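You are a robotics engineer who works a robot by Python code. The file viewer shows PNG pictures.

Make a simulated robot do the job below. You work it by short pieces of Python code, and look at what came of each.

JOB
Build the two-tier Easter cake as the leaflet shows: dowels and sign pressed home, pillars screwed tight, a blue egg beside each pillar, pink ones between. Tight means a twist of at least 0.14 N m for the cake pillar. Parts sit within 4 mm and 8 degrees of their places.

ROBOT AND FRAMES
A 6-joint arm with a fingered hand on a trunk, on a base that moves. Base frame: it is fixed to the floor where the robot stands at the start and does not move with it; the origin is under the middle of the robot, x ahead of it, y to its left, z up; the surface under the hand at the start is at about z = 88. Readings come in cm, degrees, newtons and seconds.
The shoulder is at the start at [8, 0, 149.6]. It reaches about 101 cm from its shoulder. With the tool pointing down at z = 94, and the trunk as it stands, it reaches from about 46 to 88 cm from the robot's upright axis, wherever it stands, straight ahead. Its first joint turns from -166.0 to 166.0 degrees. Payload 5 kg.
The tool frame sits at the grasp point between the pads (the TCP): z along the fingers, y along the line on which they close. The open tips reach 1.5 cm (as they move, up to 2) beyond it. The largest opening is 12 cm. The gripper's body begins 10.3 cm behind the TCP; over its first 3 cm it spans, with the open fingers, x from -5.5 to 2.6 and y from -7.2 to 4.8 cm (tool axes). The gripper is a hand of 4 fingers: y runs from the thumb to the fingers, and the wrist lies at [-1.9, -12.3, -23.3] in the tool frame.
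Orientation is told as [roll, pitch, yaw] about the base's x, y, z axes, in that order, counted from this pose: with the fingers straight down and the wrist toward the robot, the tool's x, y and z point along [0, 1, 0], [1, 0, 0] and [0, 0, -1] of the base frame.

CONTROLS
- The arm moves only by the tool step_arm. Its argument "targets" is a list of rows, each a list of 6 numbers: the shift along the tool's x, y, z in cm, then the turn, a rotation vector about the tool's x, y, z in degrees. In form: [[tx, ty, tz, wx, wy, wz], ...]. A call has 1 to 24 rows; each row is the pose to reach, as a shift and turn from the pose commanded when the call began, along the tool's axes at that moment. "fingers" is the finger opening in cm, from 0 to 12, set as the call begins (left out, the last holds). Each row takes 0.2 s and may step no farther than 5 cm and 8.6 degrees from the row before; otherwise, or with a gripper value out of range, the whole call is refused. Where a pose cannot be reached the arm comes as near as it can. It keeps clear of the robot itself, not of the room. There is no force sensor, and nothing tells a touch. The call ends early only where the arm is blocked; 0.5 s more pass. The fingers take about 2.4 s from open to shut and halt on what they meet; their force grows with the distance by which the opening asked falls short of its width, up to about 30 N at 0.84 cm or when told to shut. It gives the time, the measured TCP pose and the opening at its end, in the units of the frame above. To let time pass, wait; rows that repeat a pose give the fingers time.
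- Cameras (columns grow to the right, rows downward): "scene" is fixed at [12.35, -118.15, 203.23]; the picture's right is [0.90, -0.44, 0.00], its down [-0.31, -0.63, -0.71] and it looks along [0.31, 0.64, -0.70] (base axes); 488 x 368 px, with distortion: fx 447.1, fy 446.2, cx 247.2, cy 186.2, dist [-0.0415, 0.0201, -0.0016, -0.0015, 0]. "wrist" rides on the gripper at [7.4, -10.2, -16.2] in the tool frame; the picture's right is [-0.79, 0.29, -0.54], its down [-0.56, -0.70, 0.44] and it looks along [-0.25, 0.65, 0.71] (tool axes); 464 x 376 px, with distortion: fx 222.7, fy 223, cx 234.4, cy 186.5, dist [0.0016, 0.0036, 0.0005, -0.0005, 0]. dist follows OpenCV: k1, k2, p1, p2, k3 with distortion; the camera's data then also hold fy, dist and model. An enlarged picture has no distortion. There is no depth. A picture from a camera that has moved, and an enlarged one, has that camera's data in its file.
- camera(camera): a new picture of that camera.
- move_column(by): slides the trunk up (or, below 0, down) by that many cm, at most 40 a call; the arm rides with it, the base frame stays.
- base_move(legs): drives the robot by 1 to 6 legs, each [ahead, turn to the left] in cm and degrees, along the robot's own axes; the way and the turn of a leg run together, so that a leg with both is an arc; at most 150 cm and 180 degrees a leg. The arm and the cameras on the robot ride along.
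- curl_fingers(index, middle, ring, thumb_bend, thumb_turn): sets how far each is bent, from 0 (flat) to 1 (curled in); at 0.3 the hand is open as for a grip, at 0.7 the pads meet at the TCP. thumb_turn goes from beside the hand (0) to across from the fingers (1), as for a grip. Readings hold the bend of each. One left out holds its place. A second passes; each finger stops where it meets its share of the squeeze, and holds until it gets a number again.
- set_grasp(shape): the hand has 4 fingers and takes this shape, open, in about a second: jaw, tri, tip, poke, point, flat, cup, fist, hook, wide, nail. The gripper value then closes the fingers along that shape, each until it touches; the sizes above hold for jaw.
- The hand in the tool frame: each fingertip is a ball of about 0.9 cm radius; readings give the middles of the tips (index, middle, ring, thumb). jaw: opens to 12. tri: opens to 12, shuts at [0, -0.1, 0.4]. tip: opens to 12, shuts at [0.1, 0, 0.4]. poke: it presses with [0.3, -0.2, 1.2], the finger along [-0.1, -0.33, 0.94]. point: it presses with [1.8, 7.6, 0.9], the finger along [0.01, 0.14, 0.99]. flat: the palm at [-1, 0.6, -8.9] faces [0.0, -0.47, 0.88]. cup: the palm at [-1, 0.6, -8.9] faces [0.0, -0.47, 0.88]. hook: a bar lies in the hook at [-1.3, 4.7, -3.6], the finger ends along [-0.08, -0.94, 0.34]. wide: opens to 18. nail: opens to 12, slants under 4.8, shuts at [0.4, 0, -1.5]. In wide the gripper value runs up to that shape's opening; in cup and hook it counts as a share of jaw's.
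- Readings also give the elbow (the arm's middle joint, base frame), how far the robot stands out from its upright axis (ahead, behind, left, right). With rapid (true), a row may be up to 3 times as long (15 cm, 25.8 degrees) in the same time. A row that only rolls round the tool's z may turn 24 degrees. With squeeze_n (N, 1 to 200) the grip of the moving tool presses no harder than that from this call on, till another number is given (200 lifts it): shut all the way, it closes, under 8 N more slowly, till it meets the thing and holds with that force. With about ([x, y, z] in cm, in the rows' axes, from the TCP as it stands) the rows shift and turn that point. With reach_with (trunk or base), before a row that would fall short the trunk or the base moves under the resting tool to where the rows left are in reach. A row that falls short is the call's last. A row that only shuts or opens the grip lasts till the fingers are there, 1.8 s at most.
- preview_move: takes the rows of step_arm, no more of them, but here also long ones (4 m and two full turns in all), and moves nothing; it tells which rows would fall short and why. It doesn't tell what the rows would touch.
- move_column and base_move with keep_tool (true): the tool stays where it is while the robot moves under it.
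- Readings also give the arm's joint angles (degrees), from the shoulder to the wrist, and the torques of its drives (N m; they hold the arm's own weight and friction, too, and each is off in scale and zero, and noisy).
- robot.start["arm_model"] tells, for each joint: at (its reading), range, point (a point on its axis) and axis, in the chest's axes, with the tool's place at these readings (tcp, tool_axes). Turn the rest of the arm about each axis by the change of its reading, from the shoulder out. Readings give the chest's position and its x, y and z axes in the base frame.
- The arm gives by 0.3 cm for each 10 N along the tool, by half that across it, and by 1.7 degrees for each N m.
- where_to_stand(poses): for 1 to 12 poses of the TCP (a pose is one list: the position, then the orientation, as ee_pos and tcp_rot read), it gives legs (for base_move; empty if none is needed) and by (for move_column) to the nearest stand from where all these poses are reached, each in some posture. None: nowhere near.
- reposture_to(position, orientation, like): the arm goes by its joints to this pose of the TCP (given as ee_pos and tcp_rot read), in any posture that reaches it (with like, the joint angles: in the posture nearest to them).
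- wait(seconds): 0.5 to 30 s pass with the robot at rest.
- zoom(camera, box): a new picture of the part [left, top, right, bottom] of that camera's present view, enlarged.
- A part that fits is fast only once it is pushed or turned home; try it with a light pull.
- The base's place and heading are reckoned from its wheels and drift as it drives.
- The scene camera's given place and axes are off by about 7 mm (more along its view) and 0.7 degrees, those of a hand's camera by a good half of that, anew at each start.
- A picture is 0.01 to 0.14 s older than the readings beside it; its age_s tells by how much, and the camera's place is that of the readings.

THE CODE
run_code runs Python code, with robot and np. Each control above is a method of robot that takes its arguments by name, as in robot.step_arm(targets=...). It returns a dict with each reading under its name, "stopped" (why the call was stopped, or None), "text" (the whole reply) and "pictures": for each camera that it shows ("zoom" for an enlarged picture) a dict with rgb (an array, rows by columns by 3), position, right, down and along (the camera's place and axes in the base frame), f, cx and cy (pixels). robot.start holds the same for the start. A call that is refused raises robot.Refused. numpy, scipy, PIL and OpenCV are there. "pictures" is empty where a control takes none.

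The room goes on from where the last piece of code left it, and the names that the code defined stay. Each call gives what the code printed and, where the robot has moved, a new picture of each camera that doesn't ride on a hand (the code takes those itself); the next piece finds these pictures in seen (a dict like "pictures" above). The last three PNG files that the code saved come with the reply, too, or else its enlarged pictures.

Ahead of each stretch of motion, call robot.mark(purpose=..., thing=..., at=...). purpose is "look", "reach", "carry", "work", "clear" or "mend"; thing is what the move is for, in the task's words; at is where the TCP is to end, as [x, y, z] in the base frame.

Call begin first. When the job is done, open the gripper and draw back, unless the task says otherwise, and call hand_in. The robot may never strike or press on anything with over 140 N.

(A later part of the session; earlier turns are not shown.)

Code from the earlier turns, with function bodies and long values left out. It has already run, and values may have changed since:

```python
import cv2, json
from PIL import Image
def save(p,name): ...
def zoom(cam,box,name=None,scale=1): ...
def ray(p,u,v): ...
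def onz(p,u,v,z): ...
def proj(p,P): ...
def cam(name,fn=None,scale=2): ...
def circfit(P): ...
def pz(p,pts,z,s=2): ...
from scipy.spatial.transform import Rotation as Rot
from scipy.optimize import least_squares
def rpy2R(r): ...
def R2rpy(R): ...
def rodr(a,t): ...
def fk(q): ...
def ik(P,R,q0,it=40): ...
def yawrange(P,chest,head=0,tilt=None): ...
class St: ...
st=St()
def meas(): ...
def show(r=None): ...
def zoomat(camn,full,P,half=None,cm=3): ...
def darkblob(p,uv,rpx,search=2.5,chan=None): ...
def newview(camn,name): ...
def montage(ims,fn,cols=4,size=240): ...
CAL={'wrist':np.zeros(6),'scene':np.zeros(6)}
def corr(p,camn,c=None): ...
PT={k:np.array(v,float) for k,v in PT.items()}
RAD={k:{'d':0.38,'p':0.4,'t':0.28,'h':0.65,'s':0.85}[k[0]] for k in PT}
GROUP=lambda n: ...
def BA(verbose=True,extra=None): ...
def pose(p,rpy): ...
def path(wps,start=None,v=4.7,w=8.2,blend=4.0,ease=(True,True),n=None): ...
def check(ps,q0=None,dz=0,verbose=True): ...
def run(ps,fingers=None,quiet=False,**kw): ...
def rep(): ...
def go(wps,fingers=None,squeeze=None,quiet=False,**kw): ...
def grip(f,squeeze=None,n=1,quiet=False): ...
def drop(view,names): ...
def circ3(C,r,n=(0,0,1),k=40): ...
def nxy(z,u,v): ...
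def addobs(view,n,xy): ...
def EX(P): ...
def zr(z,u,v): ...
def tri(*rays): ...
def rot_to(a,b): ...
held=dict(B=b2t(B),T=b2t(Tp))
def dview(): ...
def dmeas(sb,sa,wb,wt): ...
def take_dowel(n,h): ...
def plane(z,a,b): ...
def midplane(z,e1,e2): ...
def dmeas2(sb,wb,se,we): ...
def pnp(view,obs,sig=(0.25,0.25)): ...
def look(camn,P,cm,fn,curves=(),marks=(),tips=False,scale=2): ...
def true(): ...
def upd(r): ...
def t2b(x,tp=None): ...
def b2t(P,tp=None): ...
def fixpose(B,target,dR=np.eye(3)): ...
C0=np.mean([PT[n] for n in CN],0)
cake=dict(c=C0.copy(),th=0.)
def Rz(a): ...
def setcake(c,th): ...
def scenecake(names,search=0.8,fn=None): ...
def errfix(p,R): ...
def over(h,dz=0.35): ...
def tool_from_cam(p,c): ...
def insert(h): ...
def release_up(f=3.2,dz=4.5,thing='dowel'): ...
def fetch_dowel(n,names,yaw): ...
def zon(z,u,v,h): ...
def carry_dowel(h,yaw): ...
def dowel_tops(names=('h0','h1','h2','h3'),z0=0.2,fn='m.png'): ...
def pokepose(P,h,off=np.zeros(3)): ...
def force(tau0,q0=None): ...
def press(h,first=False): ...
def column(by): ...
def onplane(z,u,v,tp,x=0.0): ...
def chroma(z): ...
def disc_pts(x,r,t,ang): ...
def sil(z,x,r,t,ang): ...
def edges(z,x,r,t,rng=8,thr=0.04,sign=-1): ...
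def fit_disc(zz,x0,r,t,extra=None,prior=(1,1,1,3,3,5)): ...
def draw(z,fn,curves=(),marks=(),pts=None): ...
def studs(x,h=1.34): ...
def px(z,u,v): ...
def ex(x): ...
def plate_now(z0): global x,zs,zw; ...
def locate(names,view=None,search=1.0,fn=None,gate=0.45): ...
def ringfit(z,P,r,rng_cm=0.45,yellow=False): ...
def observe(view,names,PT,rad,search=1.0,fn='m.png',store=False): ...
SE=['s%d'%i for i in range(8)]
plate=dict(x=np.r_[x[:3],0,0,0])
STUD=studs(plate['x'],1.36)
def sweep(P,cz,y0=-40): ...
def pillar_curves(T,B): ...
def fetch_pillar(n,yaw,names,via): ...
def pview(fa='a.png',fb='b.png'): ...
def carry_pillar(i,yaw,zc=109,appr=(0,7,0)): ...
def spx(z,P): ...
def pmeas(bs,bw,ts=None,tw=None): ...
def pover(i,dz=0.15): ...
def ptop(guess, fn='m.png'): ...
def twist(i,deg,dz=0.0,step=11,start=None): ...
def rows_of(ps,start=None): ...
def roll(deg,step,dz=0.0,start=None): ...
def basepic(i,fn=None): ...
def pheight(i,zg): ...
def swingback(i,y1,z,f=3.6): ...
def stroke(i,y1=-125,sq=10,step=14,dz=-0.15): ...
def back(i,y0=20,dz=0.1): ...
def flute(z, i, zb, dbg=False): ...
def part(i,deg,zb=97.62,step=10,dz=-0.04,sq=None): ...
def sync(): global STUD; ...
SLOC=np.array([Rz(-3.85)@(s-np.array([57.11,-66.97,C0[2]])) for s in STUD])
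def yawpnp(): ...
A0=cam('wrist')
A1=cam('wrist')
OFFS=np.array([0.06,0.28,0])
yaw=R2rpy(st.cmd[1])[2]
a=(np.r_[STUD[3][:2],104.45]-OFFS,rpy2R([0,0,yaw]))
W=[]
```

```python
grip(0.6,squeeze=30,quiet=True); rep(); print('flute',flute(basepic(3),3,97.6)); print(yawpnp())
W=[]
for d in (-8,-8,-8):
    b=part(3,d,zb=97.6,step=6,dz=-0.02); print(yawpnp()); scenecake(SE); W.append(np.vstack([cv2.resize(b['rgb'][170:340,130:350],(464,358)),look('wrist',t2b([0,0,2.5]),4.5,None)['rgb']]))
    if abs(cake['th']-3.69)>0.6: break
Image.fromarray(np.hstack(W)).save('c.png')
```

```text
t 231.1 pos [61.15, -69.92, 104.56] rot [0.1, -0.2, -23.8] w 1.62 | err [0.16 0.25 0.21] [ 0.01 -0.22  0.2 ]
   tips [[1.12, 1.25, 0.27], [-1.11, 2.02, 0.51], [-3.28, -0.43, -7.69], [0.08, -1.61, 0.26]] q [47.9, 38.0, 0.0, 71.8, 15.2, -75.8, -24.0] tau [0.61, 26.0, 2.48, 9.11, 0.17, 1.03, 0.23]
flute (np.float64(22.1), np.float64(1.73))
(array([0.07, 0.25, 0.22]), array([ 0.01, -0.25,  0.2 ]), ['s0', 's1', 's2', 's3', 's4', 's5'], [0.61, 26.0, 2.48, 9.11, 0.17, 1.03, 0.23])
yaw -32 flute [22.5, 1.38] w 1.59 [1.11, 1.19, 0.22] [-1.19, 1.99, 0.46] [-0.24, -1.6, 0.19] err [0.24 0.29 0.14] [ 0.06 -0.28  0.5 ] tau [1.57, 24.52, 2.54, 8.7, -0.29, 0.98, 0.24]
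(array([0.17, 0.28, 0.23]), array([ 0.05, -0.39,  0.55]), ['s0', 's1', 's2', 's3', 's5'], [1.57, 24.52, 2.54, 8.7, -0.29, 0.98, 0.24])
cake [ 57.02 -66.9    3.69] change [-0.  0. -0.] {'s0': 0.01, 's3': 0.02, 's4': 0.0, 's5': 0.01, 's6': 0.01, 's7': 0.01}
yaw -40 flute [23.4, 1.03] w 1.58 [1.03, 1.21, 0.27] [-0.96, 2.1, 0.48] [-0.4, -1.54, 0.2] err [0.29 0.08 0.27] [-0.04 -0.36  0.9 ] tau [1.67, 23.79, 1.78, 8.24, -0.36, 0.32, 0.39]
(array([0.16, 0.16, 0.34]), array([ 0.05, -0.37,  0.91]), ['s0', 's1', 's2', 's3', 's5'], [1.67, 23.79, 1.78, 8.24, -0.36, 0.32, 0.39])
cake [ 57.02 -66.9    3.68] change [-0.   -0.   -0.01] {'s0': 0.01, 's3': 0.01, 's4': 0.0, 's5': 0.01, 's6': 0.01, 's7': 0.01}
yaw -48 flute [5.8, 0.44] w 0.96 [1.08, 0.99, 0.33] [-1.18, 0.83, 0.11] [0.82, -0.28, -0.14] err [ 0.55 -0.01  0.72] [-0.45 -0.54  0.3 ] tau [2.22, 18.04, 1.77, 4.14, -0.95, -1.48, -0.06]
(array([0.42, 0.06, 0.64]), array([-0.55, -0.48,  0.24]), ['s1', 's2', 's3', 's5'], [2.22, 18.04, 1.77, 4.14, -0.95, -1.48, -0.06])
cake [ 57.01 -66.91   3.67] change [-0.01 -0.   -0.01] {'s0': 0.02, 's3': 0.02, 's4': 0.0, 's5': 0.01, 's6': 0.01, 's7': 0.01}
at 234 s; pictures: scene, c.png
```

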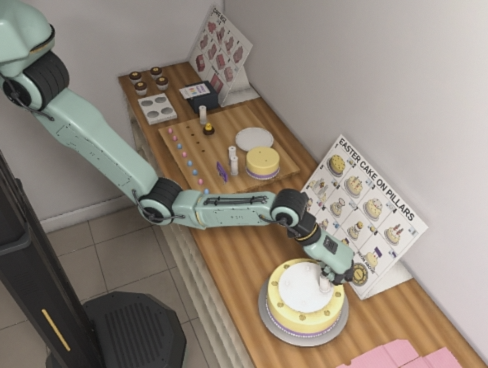

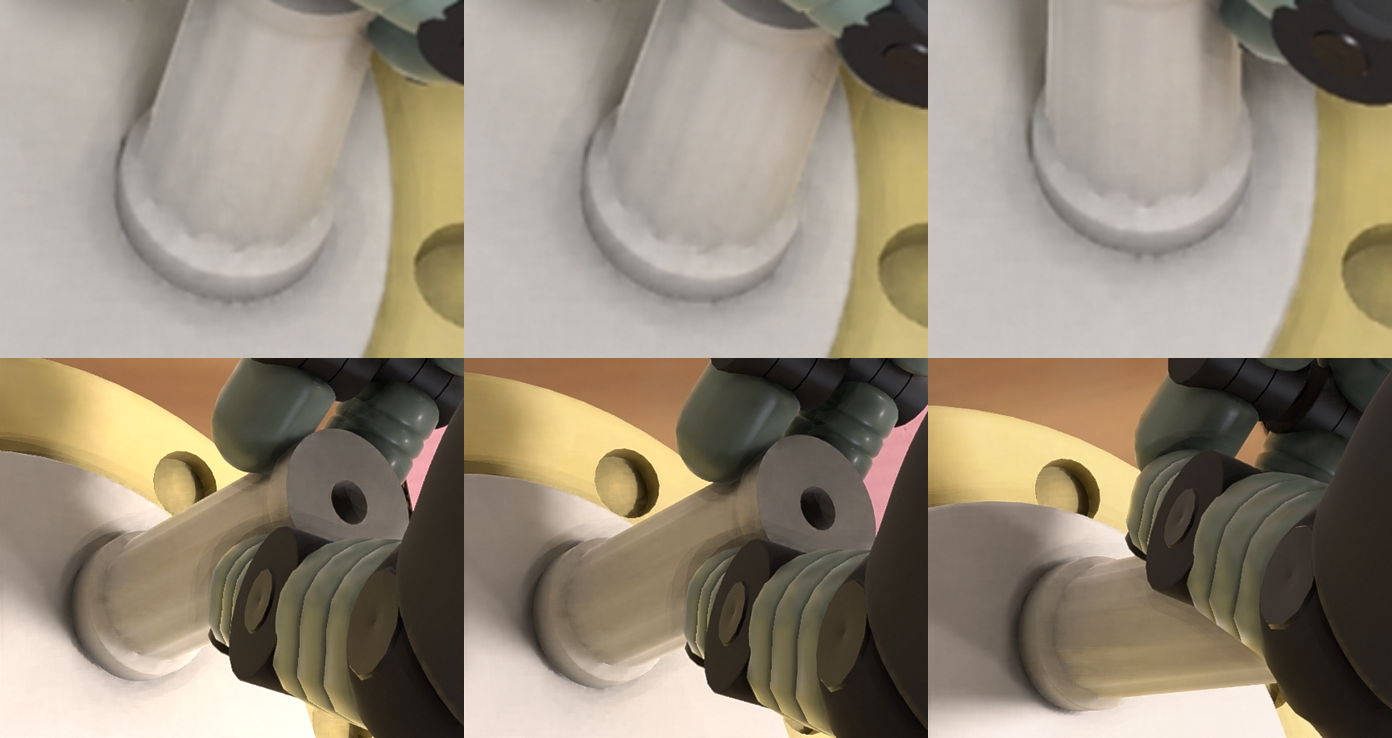

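```python
locate(SE)
zs=look('scene',np.r_[cake['c'][:2],100],11,'b.png',tips=True,curves=[circ3(plate['x'][:3],7.48)]); zw=look('wrist',t2b([0,0,4]),10,'a.png',tips=True)
x,E=fit_disc([zs,zw],np.r_[plate['x'][:3]+[0,0,0.4],3,-3,0],7.48,0.35,prior=(1,1,1,10,10,5))
```

```text
pnp [ 0.03 -0.01 -0.12 -0.    0.01 -0.06] {'s1': 0.1, 's2': 0.3, 's3': 0.1, 's5': 0.3}
true-meas [-0.15  0.06 -0.08] true-cmd [0.4  0.05 0.64] [-0.43 -0.52  0.24]
fit [ 56.77 -66.89  98.44   1.12  -8.67   0.  ] sd [0.   0.   0.01 0.07 0.1  5.  ] [99, 42] med 0.57
at 234 s; pictures: b.png, a.png
```

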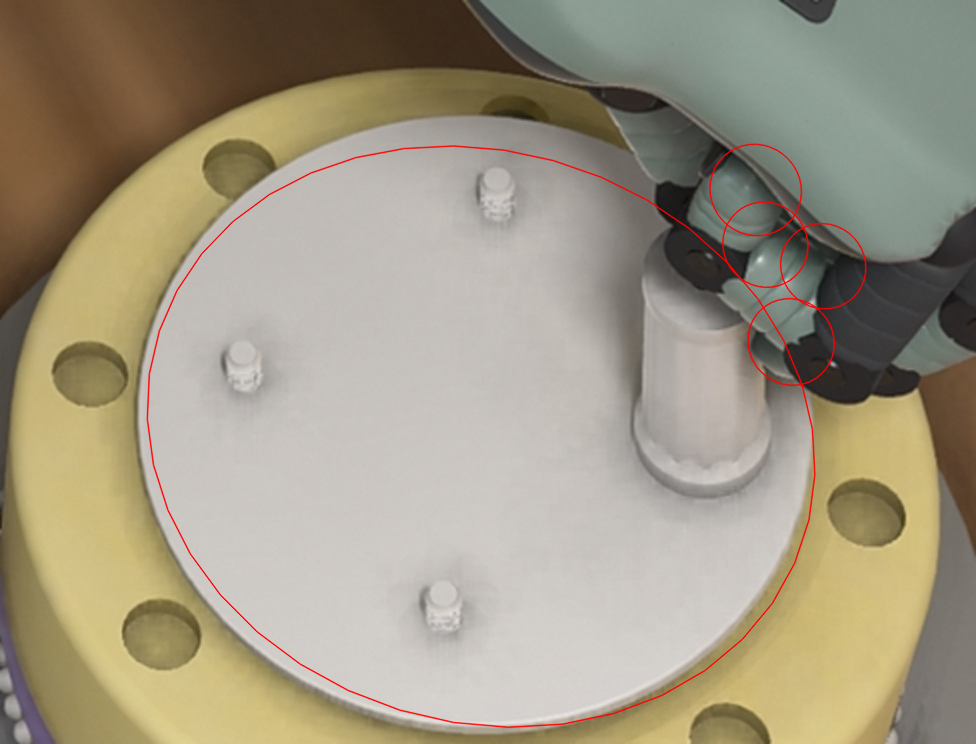

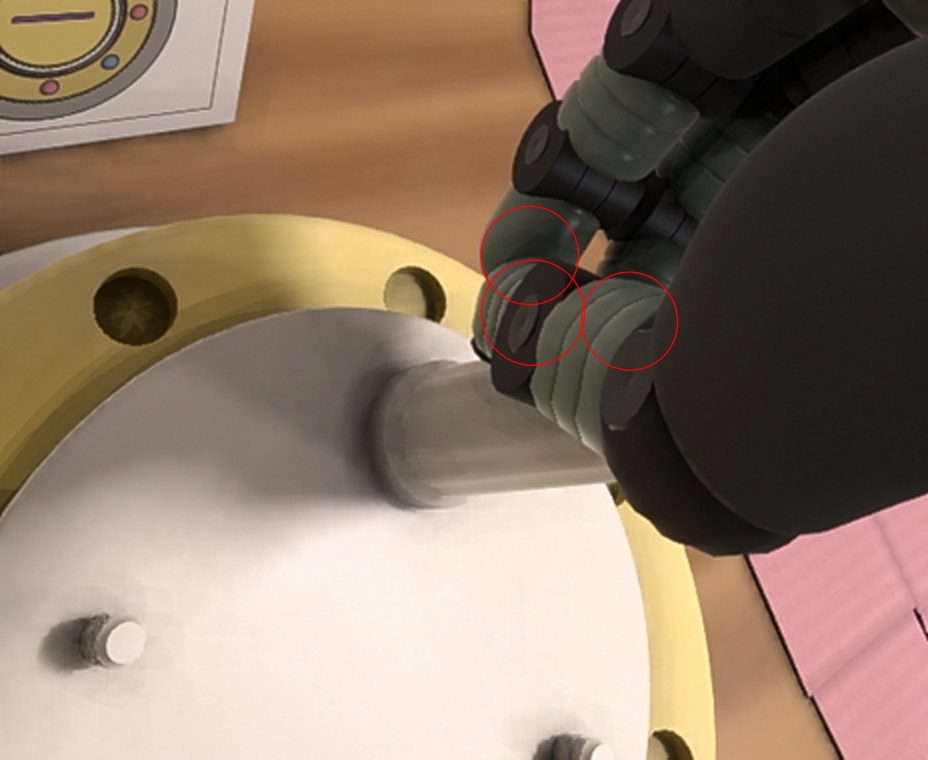

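```python
p,R=st.cmd
robot.mark(purpose='mend',thing='stud plate',at=(p+[3,0,0]).round(1).tolist())
run(path([(p+[1.6,0.1,0.0],R)],v=0.3),squeeze_n=8)
locate(SE)
zs=look('scene',np.r_[cake['c'][:2],100],11,'b.png',tips=True,curves=[circ3(plate['x'][:3],7.48)]); zw=look('wrist',t2b([0,0,4]),10,'a.png',tips=True)
x,E=fit_disc([zs,zw],np.r_[plate['x'][:3]+[0,0,0.2],0,-2,0],7.48,0.35,prior=(1,1,1,10,10,5))
```

```text
t 235.7 pos [62.77, -69.9, 104.38] rot [0.1, -0.1, -47.8] w 0.29 | err [0.18 0.17 0.09] [-0.01 -0.14  0.2 ]
   tips [[1.18, 1.23, 0.4], [-1.27, 1.2, 0.51], [-3.28, -0.66, -6.67], [0.04, -1.42, 0.4]] q [42.1, 37.0, 0.0, 73.4, -3.0, -73.5, 4.9] tau [0.51, 25.42, 1.72, 9.57, -0.09, 0.81, 0.19]
pnp [ 0.01  0.12  0.04 -0.05  0.02 -0.05] {'s1': 0.4, 's2': 0.7, 's3': 0.1, 's5': 0.2}
true-meas [-0.15  0.02  0.03] true-cmd [0.03 0.19 0.12] [ 0.15 -0.06  0.15]
fit [ 56.94 -66.96  98.02   0.91  -5.4    0.  ] sd [0.   0.   0.01 0.06 0.09 5.  ] [100, 41] med 0.56
at 236 s; pictures: scene, b.png, a.png
```

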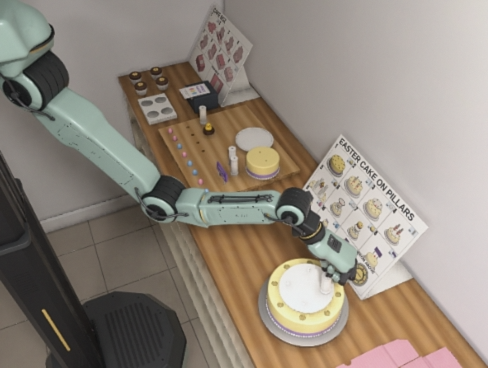

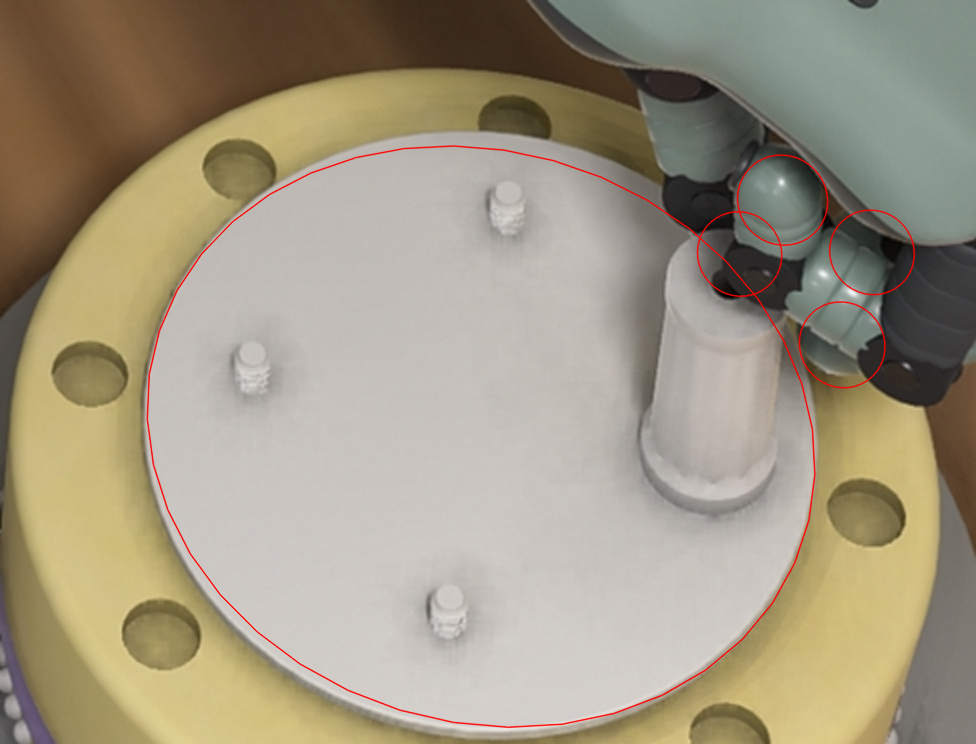

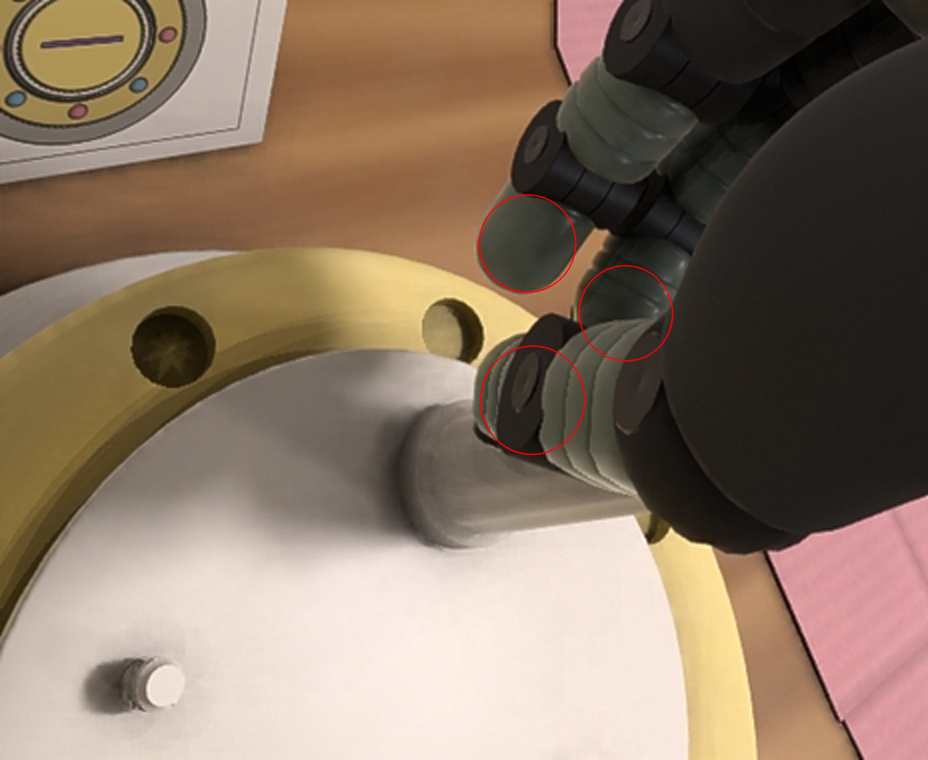

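```python
p,R=st.cmd
run(path([(p+R@[1.2,0.3,0],R)],v=0.3))
locate(SE)
zs=look('scene',np.r_[cake['c'][:2],100],11,'b.png',tips=True,curves=[circ3(plate['x'][:3],7.48)]); zw=look('wrist',t2b([0,0,4]),10,'a.png',tips=True)
x,E=fit_disc([zs,zw],np.r_[plate['x'][:3]+[0,0,0.1],0,-1,0],7.48,0.35,prior=(1,1,1,10,10,5))
```

```text
t 237.2 pos [63.92, -69.28, 104.37] rot [0.1, 0.0, -47.8] w 0.33 | err [0.24 0.21 0.08] [ 0.07 -0.07  0.2 ]
   tips [[1.18, 1.23, 0.4], [-1.27, 1.2, 0.51], [-3.33, -0.94, -6.54], [0.0, -1.34, 0.41]] q [41.0, 37.7, 0.0, 72.0, -3.7, -72.9, 6.0] tau [-0.83, 27.25, 2.02, 9.99, 0.29, 1.19, 0.34]
pnp [ 0.07  0.06 -0.04 -0.03  0.03 -0.04] {'s1': 0.1, 's2': 0.2, 's3': 0.1, 's5': 0.1}
true-meas [-0.17 -0.03 -0.  ] true-cmd [0.07 0.18 0.08] [ 0.02 -0.05  0.18]
fit [ 56.98 -66.91  97.59  -0.15  -0.24   0.  ] sd [0.   0.   0.01 0.06 0.07 5.  ] [106, 43] med 0.58
at 237 s; pictures: scene, b.png, a.png
```

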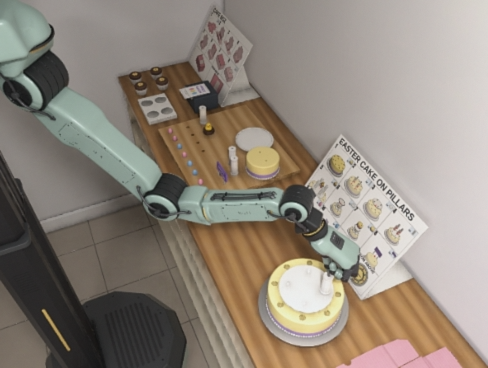

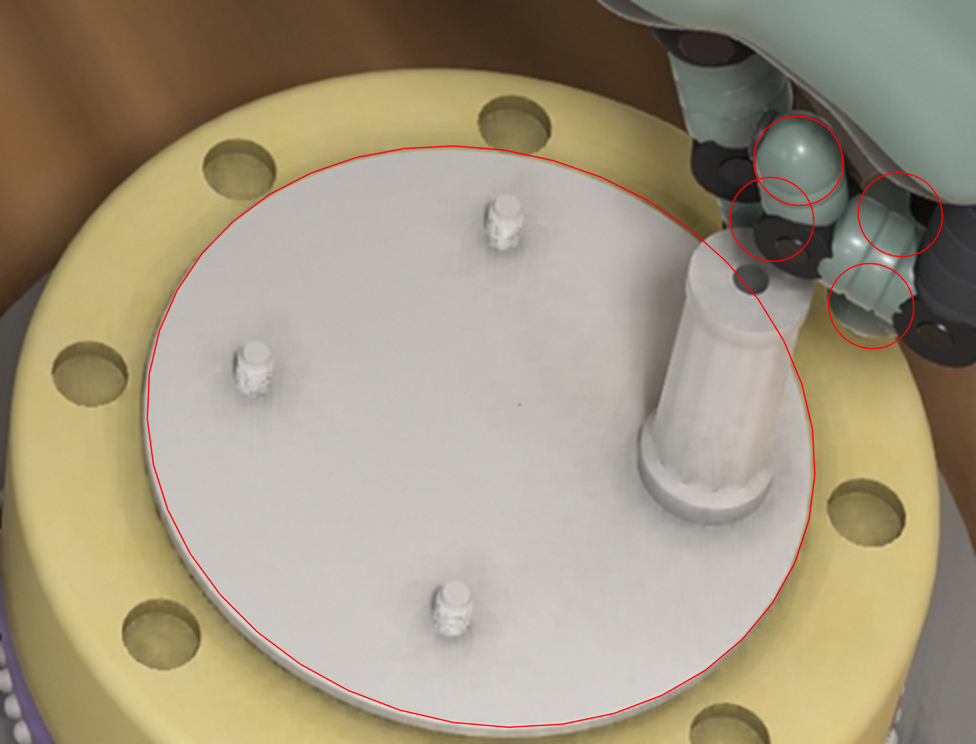

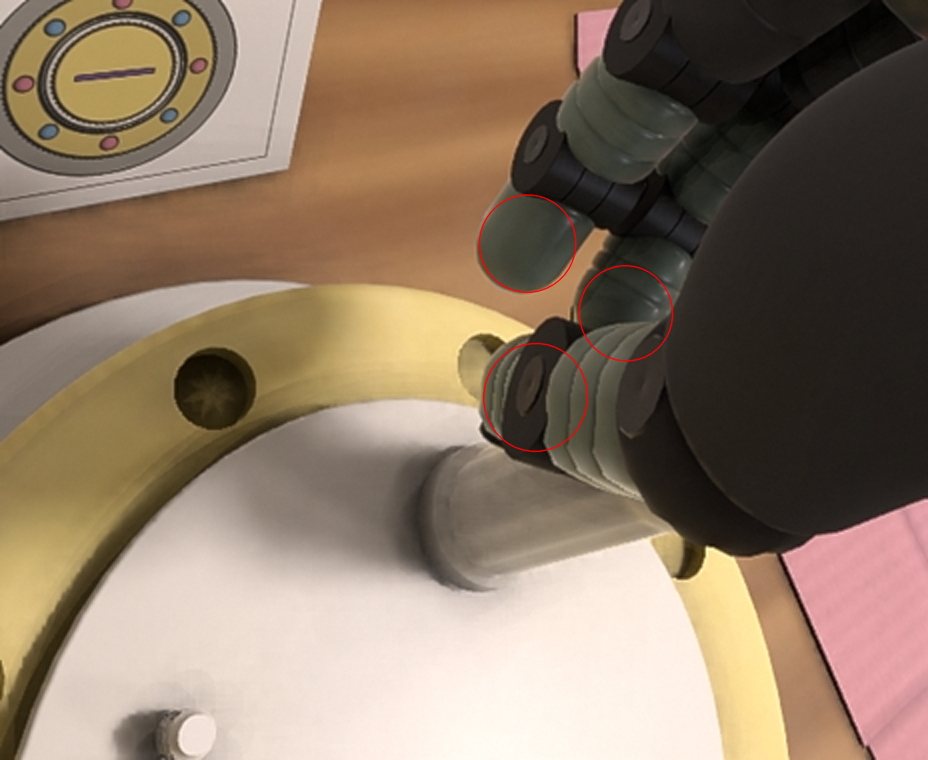

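```python
p,R=st.cmd
OFFB=np.array([0.03,0.18,-0.05])
robot.mark(purpose='clear',thing='cake pillar',at=(p+[0,0,4]).round(1).tolist())
run(path([(p+[0.2,0.2,4],R)],v=2.5,ease=(True,False)),quiet=True)
zw=fetch_pillar('p4',-15,['p1','p3','p4'],[pose([63,-58,111],[0,0,-40])])
def remeasure_plate():
    global STUD,SLOC
    scenecake(SE)
    z=look('scene',np.r_[cake['c'][:2],99],11,None)
    x,E=fit_disc([z],np.r_[cake['c'][:2],97.59,0,0,0],7.48,0.35,prior=(1,1,0.005,0.05,0.05,5))
    return z,x
z,x=remeasure_plate(); 
x[5]=cake['th']-3.85; draw(z,'b.png',marks=list(studs(x,1.36))+[np.r_[studs(x)[3][:2],105.17]])
```

```text
check rows 15 err 0.00 margin 19 elbow z 110 maxdq 8 q [-17.   9. 110. -18. -87.  27.]
t 241.6 pos [61.36, -10.11, 99.97] rot [-0.4, 0.1, -15.0] w 3.87 | err [ 0.21  0.21 -0.02] [-0.36  0.2   0.  ]
   tips [[1.15, 2.99, 0.51], [-1.25, 3.01, 0.49], [-3.33, -0.94, -6.54], [-0.07, -3.15, 0.42]] q [-17.2, 9.8, 0.0, 109.5, -18.5, -86.8, 27.0] tau [0.13, 15.37, 2.82, 8.36, -0.33, 1.06, 0.27]
pnp [-0.14  0.02 -0.14 -0.   -0.05 -0.05] {'p3': 0.7, 'p4': 0.6}
true-meas [-0.23  0.06  0.15] true-cmd [-0.02  0.27  0.13] [-0.25  0.12  0.05]
check rows 2 err 0.00 margin 31 elbow z 110 maxdq 3 q [-17.   8. 106. -18. -81.  29.]
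t 242.5 pos [61.11, -10.26, 96.92] rot [0.0, 0.0, -15.0] w 3.87 | err [-0.04  0.14  0.21] [-0.25  0.12  0.05]
   tips [[1.15, 2.99, 0.51], [-1.25, 3.01, 0.49], [-3.33, -0.94, -6.54], [-0.07, -3.15, 0.42]] q [-16.9, 8.0, 0.0, 106.1, -18.3, -81.8, 28.5] tau [-0.93, 15.36, 2.4, 8.67, -0.42, 1.16, 0.28]
pnp [-0.03  0.06 -0.13 -0.02 -0.01 -0.04] {'p3': 0.4, 'p4': 0.4}
true-meas [-0.05  0.08  0.06] true-cmd [-0.09  0.22  0.27] [-0.27  0.21  0.18]
pillar in tool [ 0.07  0.22 -0.41]
cake [ 57.01 -66.9    3.66] change [-0.    0.   -0.01] {'s0': 0.02, 's1': 0.0, 's3': 0.02, 's4': 0.0, 's5': 0.01, 's6': 0.01, 's7': 0.01}
fit [ 5.697e+01 -6.692e+01  9.759e+01  2.000e-02 -7.000e-02  0.000e+00] sd [0.   0.   0.   0.04 0.07 5.  ] [112] med 0.51
at 242 s; pictures: scene, m.png, a.png, b.png
```

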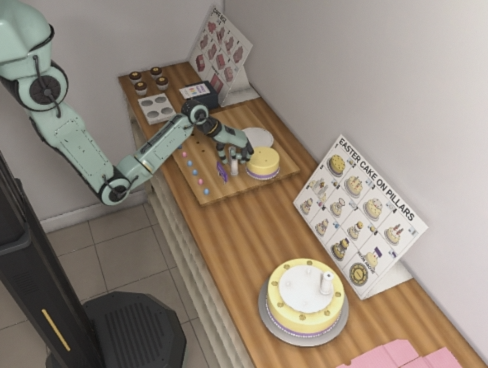

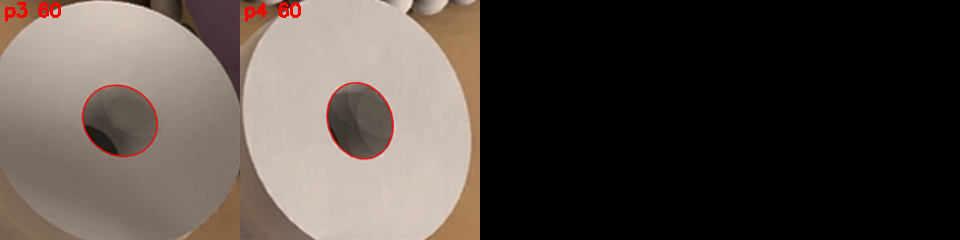

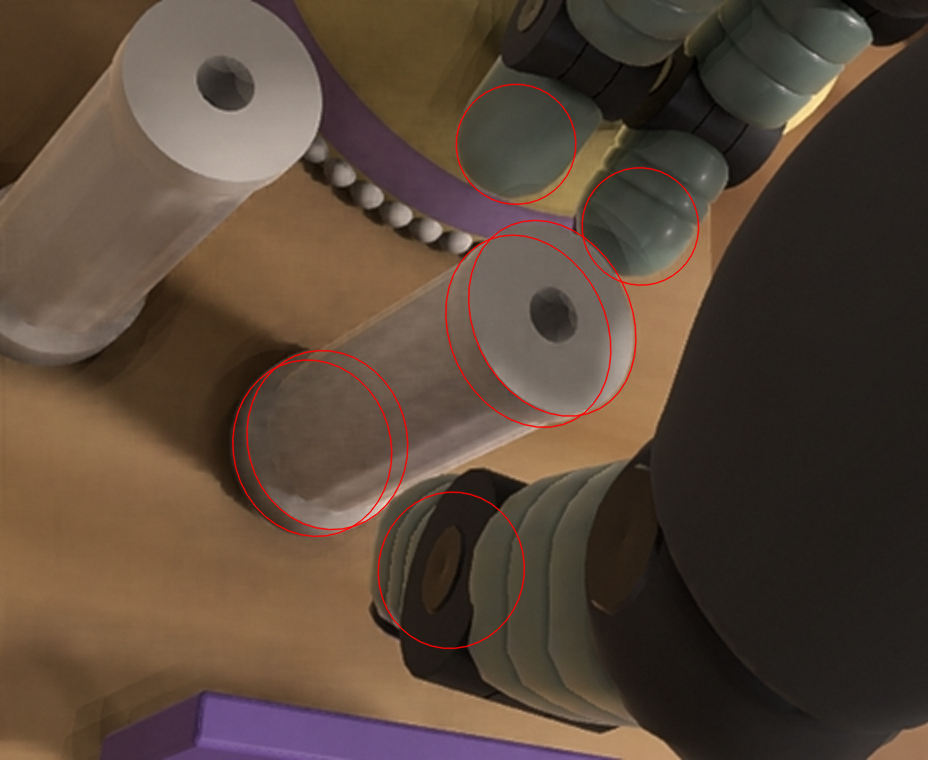

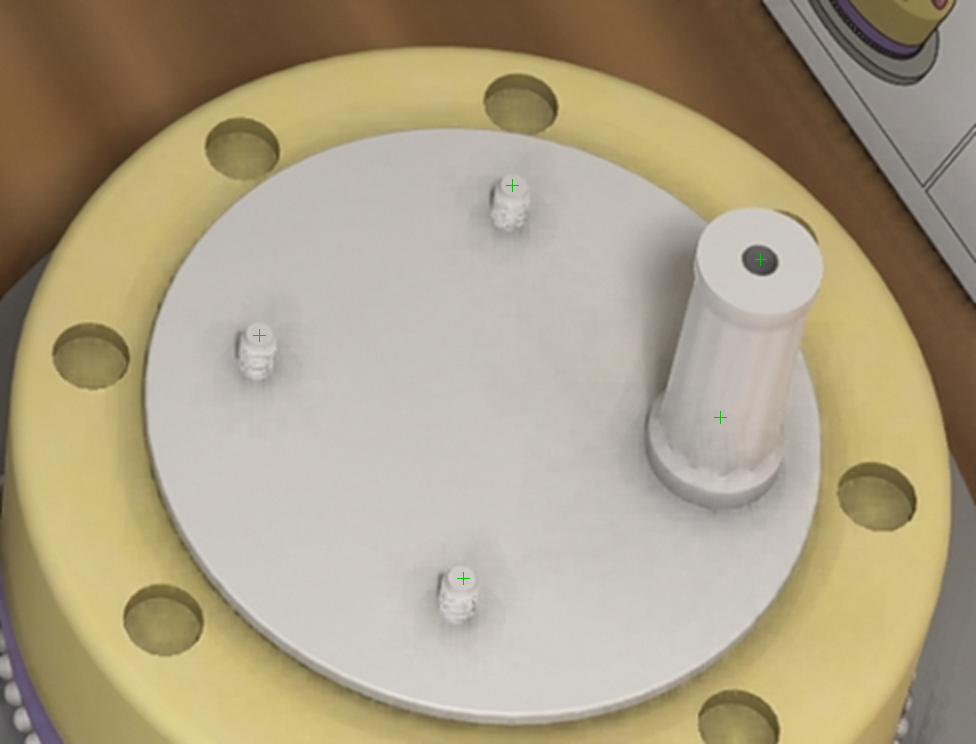

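```python
def setstuds(x):
    global STUD,SLOC
    STUD=studs(x,1.36); SLOC=np.array([Rz(-cake['th'])@(s-cake['c']) for s in STUD])
x[5]-=0.2; setstuds(x)
OFFC=np.array([0.1,0.24,0.08])
def carry_pillar(i,yaw,zt,zc=110,appr=(0,7,0)):
    p0,R_=st.cmd; R=rpy2R([0,0,yaw]); hov=STUD[i]+[0,0,7.55+zt+0.6]-OFFC-R@[-0.08,0.08,0]
    robot.mark(purpose='carry',thing='cake pillar',at=hov.round(1).tolist())
    ps=path([(p0+[0,0,2.5],R_)],v=1.8,ease=(True,False))
    ps+=path([(np.r_[p0[:2],108.8],R_),(np.r_[hov[:2],zc]+appr,R),(hov,R)],start=ps[-1],ease=(False,True),blend=4)
    e,m,q=check(ps); assert e<0.2
    run(ps+ps[-1:])
    held['B']=np.array([-0.08,0.08,7.55+zt]); held['T']=np.array([-0.05,0.08,zt])
    locate(SE)
    return pview()
grip(1.2,squeeze=10)
zs,zw=carry_pillar(2,20,-0.41,appr=(-1,7,0))
```

```text
t 243.8 pos [61.07, -10.2, 96.94] rot [0.0, 0.0, -15.0] w 1.65 | err [-0.08  0.2   0.23] [-0.25  0.12  0.05]
   tips [[1.09, 1.85, 0.47], [-1.07, 1.81, 0.47], [-3.3, -0.8, -6.99], [-0.01, -1.83, 0.3]] q [-16.9, 8.0, 0.0, 106.0, -18.4, -81.7, 28.6] tau [0.12, 14.86, 1.62, 9.23, -0.29, 1.1, 0.25]
check rows 18 err 0.02 margin 9 elbow z 110 maxdq 11 q [ 58.  47.  59.  36. -96. -72.]
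t 248.0 pos [53.65, -70.95, 106.47] rot [-0.1, 0.3, 20.0] w 1.64 | err [-0.02  0.21 -0.14] [-0.2   0.25  0.  ]
   tips [[1.24, 1.69, 0.56], [-1.12, 1.85, 0.37], [-3.33, -0.56, -7.71], [-0.11, -1.7, 0.3]] q [57.7, 46.3, 0.0, 59.6, 35.9, -95.9, -71.3] tau [-1.22, 28.12, 1.73, 7.53, 1.28, 0.2, 0.37]
pnp [-0.01 -0.04  0.05  0.07  0.03  0.01] {'s0': 0.3, 's1': 0.2, 's2': 0.3, 's5': 0.4, 's6': 0.1, 's7': 0.4}
true-meas [-0.    0.1   0.13] true-cmd [-0.02  0.3  -0.01] [-0.13  0.23 -0.05]
at 248 s; pictures: scene, b.png, a.png
```

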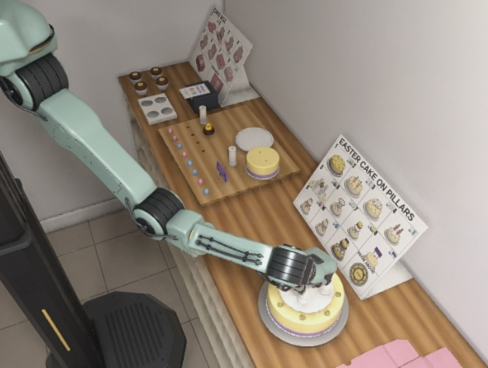

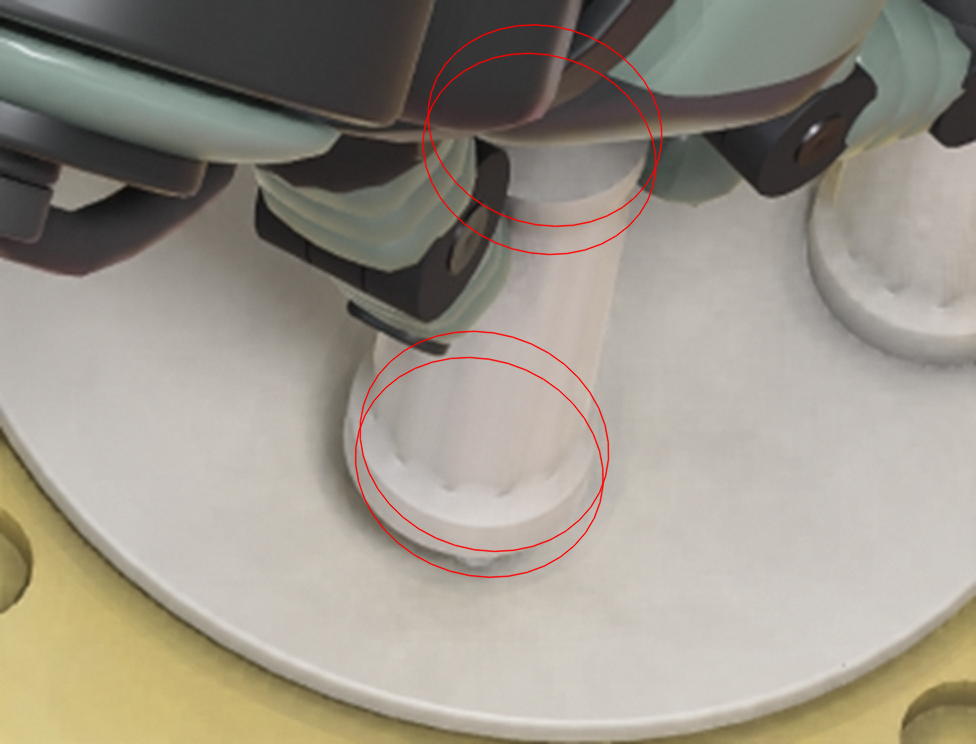

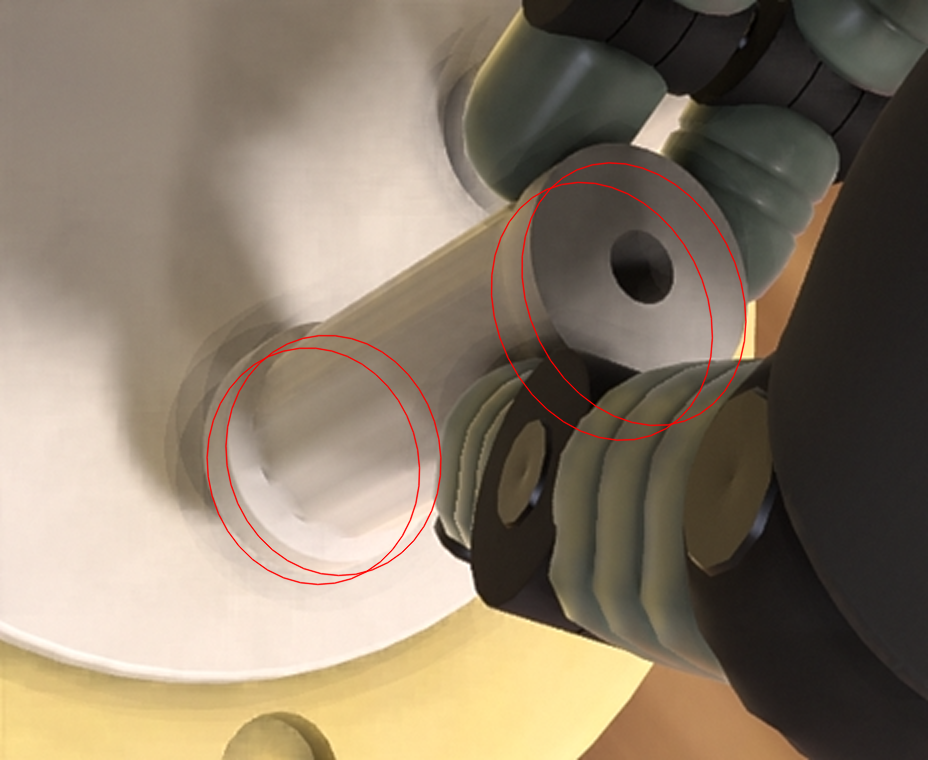

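```python
B,T,ax=pmeas((-12,-19),(-3,-13),spx(zs,t2b(held['T']))+[-10,-24],(642,266)); print(B-STUD[2])
zs,zw=pover(2)
```

```text
B [ 53.65 -70.74  99.71] [0.025, 0.025] [0.11 0.08 6.89] T [ 0.14  0.1  -0.73] [0.03, 0.03] len 7.62 axis [-0.006 -0.006 -1.   ]
[-0.22064833  0.22969991  0.76062512]
t 248.6 pos [53.91, -71.4, 105.99] rot [0.0, -0.3, 19.8] w 1.64 | err [ 0.06  0.03 -0.  ] [-0.27  0.05 -0.2 ]
   tips [[1.24, 1.69, 0.56], [-1.12, 1.85, 0.37], [-3.33, -0.56, -7.71], [-0.11, -1.7, 0.3]] q [57.9, 46.9, 0.0, 57.3, 36.6, -94.5, -72.4] tau [-0.02, 28.27, 2.11, 8.56, 1.41, 0.18, 0.39]
pnp [-0.02  0.1  -0.02 -0.01  0.01 -0.01] {'s0': 0.3, 's1': 0.3, 's2': 0.2, 's5': 0.3, 's6': 0.2, 's7': 0.3}
true-meas [0.02 0.11 0.09] true-cmd [0.08 0.15 0.08] [-0.29 -0.11 -0.05]
[ 0.139231   -0.17671177  0.24248112]
at 249 s; pictures: scene, b.png, a.png
```

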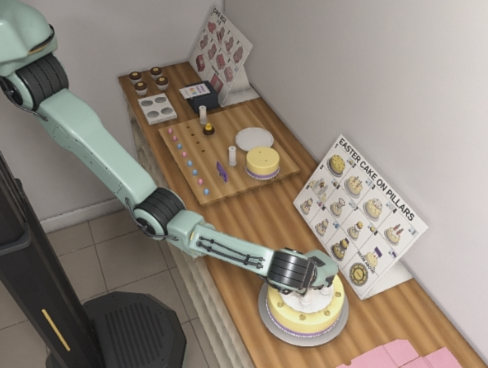

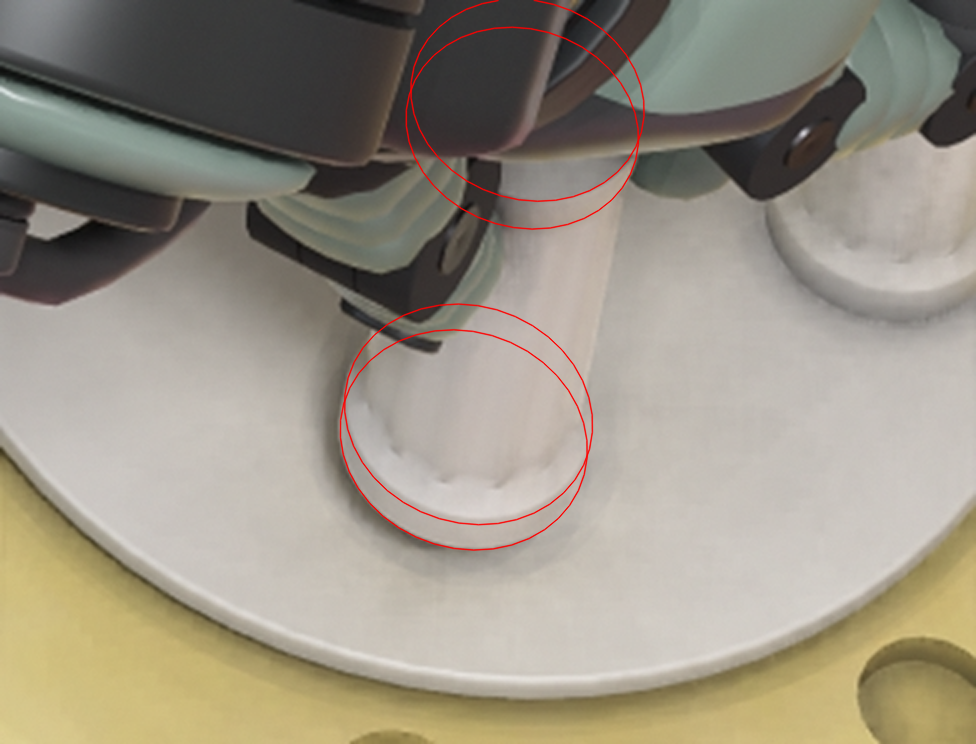

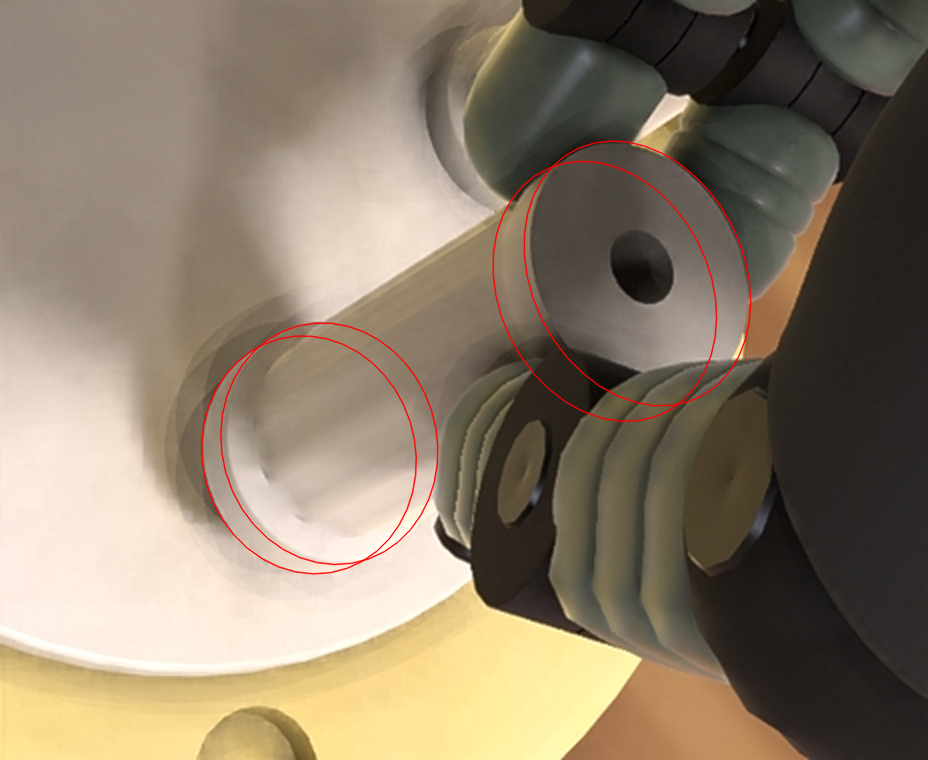

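```python
def seat_pillar(i,gain=0.8):
    global zs,zw
    B=t2b(held['B']); d=STUD[i]-B; p,R=st.cmd
    a=(p+np.r_[gain*d[:2],d[2]+0.05],R); b=(a[0]+[0,0,-1.3],R)
    robot.mark(purpose='work',thing='cake pillar',at=(b[0]+[0,0,-0.1]).round(1).tolist())
    run([a]+path([b],start=a,v=0.33)); locate(SE); print('B-stud',(t2b(held['B'])-STUD[i]).round(2))
    zs,zw=pview()
seat_pillar(2)
```

```text
t 250.1 pos [53.93, -71.2, 104.83] rot [-0.2, -0.4, 19.9] w 1.65 | err [0.19 0.09 0.33] [-0.42 -0.11 -0.1 ]
   tips [[1.24, 1.69, 0.56], [-1.08, 1.7, 0.37], [-3.33, -0.56, -7.71], [-0.04, -1.8, 0.31]] q [57.9, 46.3, 0.0, 56.3, 36.6, -93.0, -73.4] tau [0.6, 26.53, 1.22, 6.48, 0.91, 0.39, 0.06]
pnp [-0.01  0.02  0.01  0.05  0.02 -0.03] {'s0': 0.2, 's1': 0.2, 's2': 0.3, 's5': 0.3, 's6': 0.1, 's7': 0.5}
true-meas [-0.08  0.1   0.03] true-cmd [0.11 0.19 0.36] [-0.38 -0.23 -0.11]
B-stud [ 0.08 -0.   -0.97]
at 250 s; pictures: scene, b.png, a.png
```

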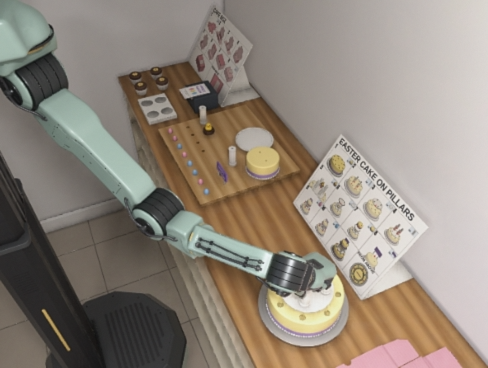

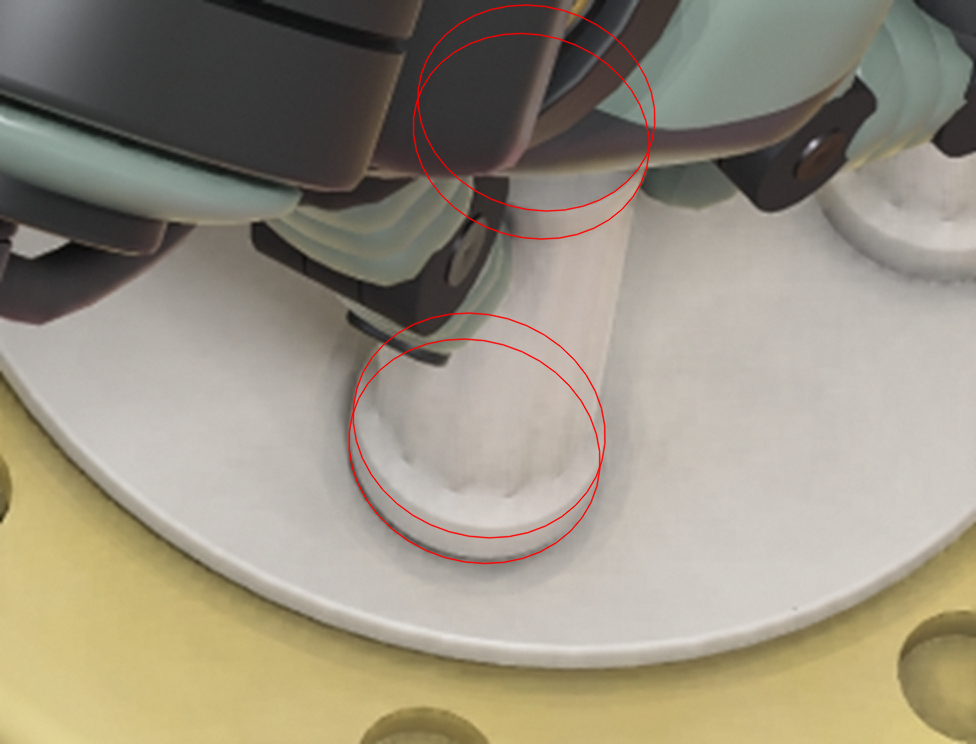

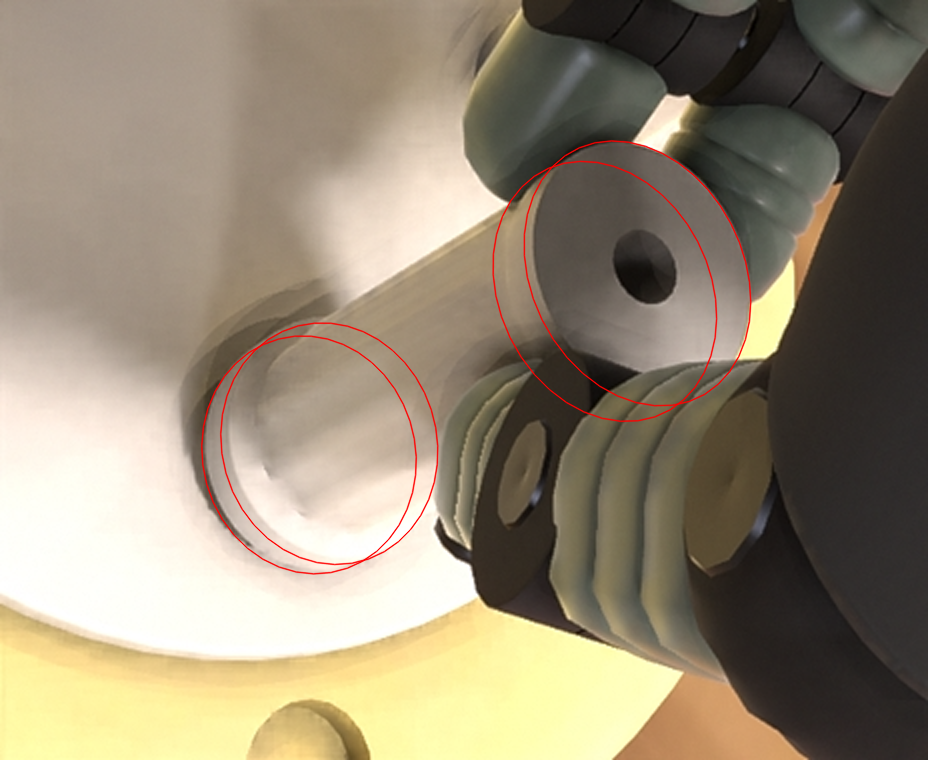

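```python
OFFS=np.array([0.07,0.22,0])
def recentre(i,z,y0,f=3.7):
    yaw=R2rpy(st.cmd[1])[2]; a=(np.r_[STUD[i][:2],z]-OFFS,rpy2R([0,0,yaw]))
    run([st.cmd,a],fingers=f,quiet=True); ps=roll(y0-yaw,20); e,m,q=check(ps,verbose=False); assert e<0.2 and m>2,(e,m); run(ps,quiet=True)
def back(i,y0,dz=0.1):
    yaw=R2rpy(st.cmd[1])[2]; run([st.cmd]*2+roll(y0-yaw,20,dz),fingers=3.7,quiet=True)
def status(i,zg):
    locate(SE); pheight(i,zg)
def first_turn(i,deg):
    ps=twist(i,deg,dz=0.0,step=8.4); e,m,q=check(ps); assert e<0.2 and m>3; run(ps)
first_turn(2,-160)
recentre(2,104.75,35); status(2,105.5); check(roll(-180,14))
for k in range(2):
    stroke(2,y1=-145,dz=-0.16); back(2,35,dz=0.1); status(2,105.4)
scenecake(SE); draw(basepic(2),'c.png')
```

```text
check rows 21 err 0.00 margin 10 elbow z 116 maxdq 9 q [  37.   49.   50.  -38. -105.   95.]
t 254.7 pos [54.0, -71.08, 104.89] rot [0.6, -0.6, -140.2] w 1.82 | err [ 0.17 -0.01  0.39] [-0.38 -0.11 -0.2 ]
   tips [[1.24, 1.69, 0.56], [-1.08, 1.7, 0.37], [-3.33, -0.56, -7.71], [0.01, -1.65, 0.31]] q [36.2, 48.9, 0.0, 51.0, -38.3, -105.5, 94.6] tau [-0.15, 25.79, 1.53, 6.49, -0.74, -0.57, 0.25]
pnp [-0.01 -0.01 -0.19  0.07  0.02  0.02] {'s0': 0.4, 's1': 0.6, 's5': 0.3, 's6': 0.3, 's7': 0.4}
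true-meas [-0.01  0.17  0.01] true-cmd [0.2  0.36 0.18] [0.06 0.06 0.24]
height wrist z=105.501 miss=0.02
check rows 14 err 0.01 margin 8 elbow z 116 maxdq 15 q [  37.   51.   46.  -37. -107.   99.]
 end w 1.87 tips [1.17, 1.64, 0.58] [-1.08, 1.68, 0.39] [0.06, -1.94, 0.35] err [0.24 0.19 0.29] [ 0.22  0.03 -0.1 ] tau [-1.04, 27.27, 1.82, 7.91, -0.67, -0.76, 0.08] t 264.1
pnp [-0.09  0.01 -0.03  0.04 -0.    0.01] {'s0': 0.3, 's1': 0.5, 's5': 0.4, 's6': 0.2, 's7': 0.7}
true-meas [-0.03  0.06 -0.04] true-cmd [0.21 0.25 0.17] [-0.17 -0.17  0.22]
height wrist z=105.466 miss=0.04
 end w 2.09 tips [1.08, 1.8, 0.39] [-1.21, 1.75, 0.35] [-0.01, -1.86, 0.3] err [0.13 0.2  0.22] [-0.22 -0.03 -0.1 ] tau [0.23, 27.05, 2.42, 7.09, -0.9, -0.46, 0.13] t 273.1
pnp [-0.08 -0.06 -0.02  0.07 -0.02 -0.01] {'s0': 0.4, 's1': 0.3, 's5': 0.2, 's6': 0.1, 's7': 0.4}
true-meas [ 0.04  0.16 -0.04] true-cmd [0.24 0.18 0.15] [-0.09  0.06  0.28]
height wrist z=105.363 miss=0.02
cake [ 57.   -66.91   3.74] change [-0.01 -0.    0.08] {'s3': 0.02, 's4': 0.0, 's5': 0.01, 's6': 0.02, 's7': 0.02}
at 277 s; pictures: scene, c.png
```

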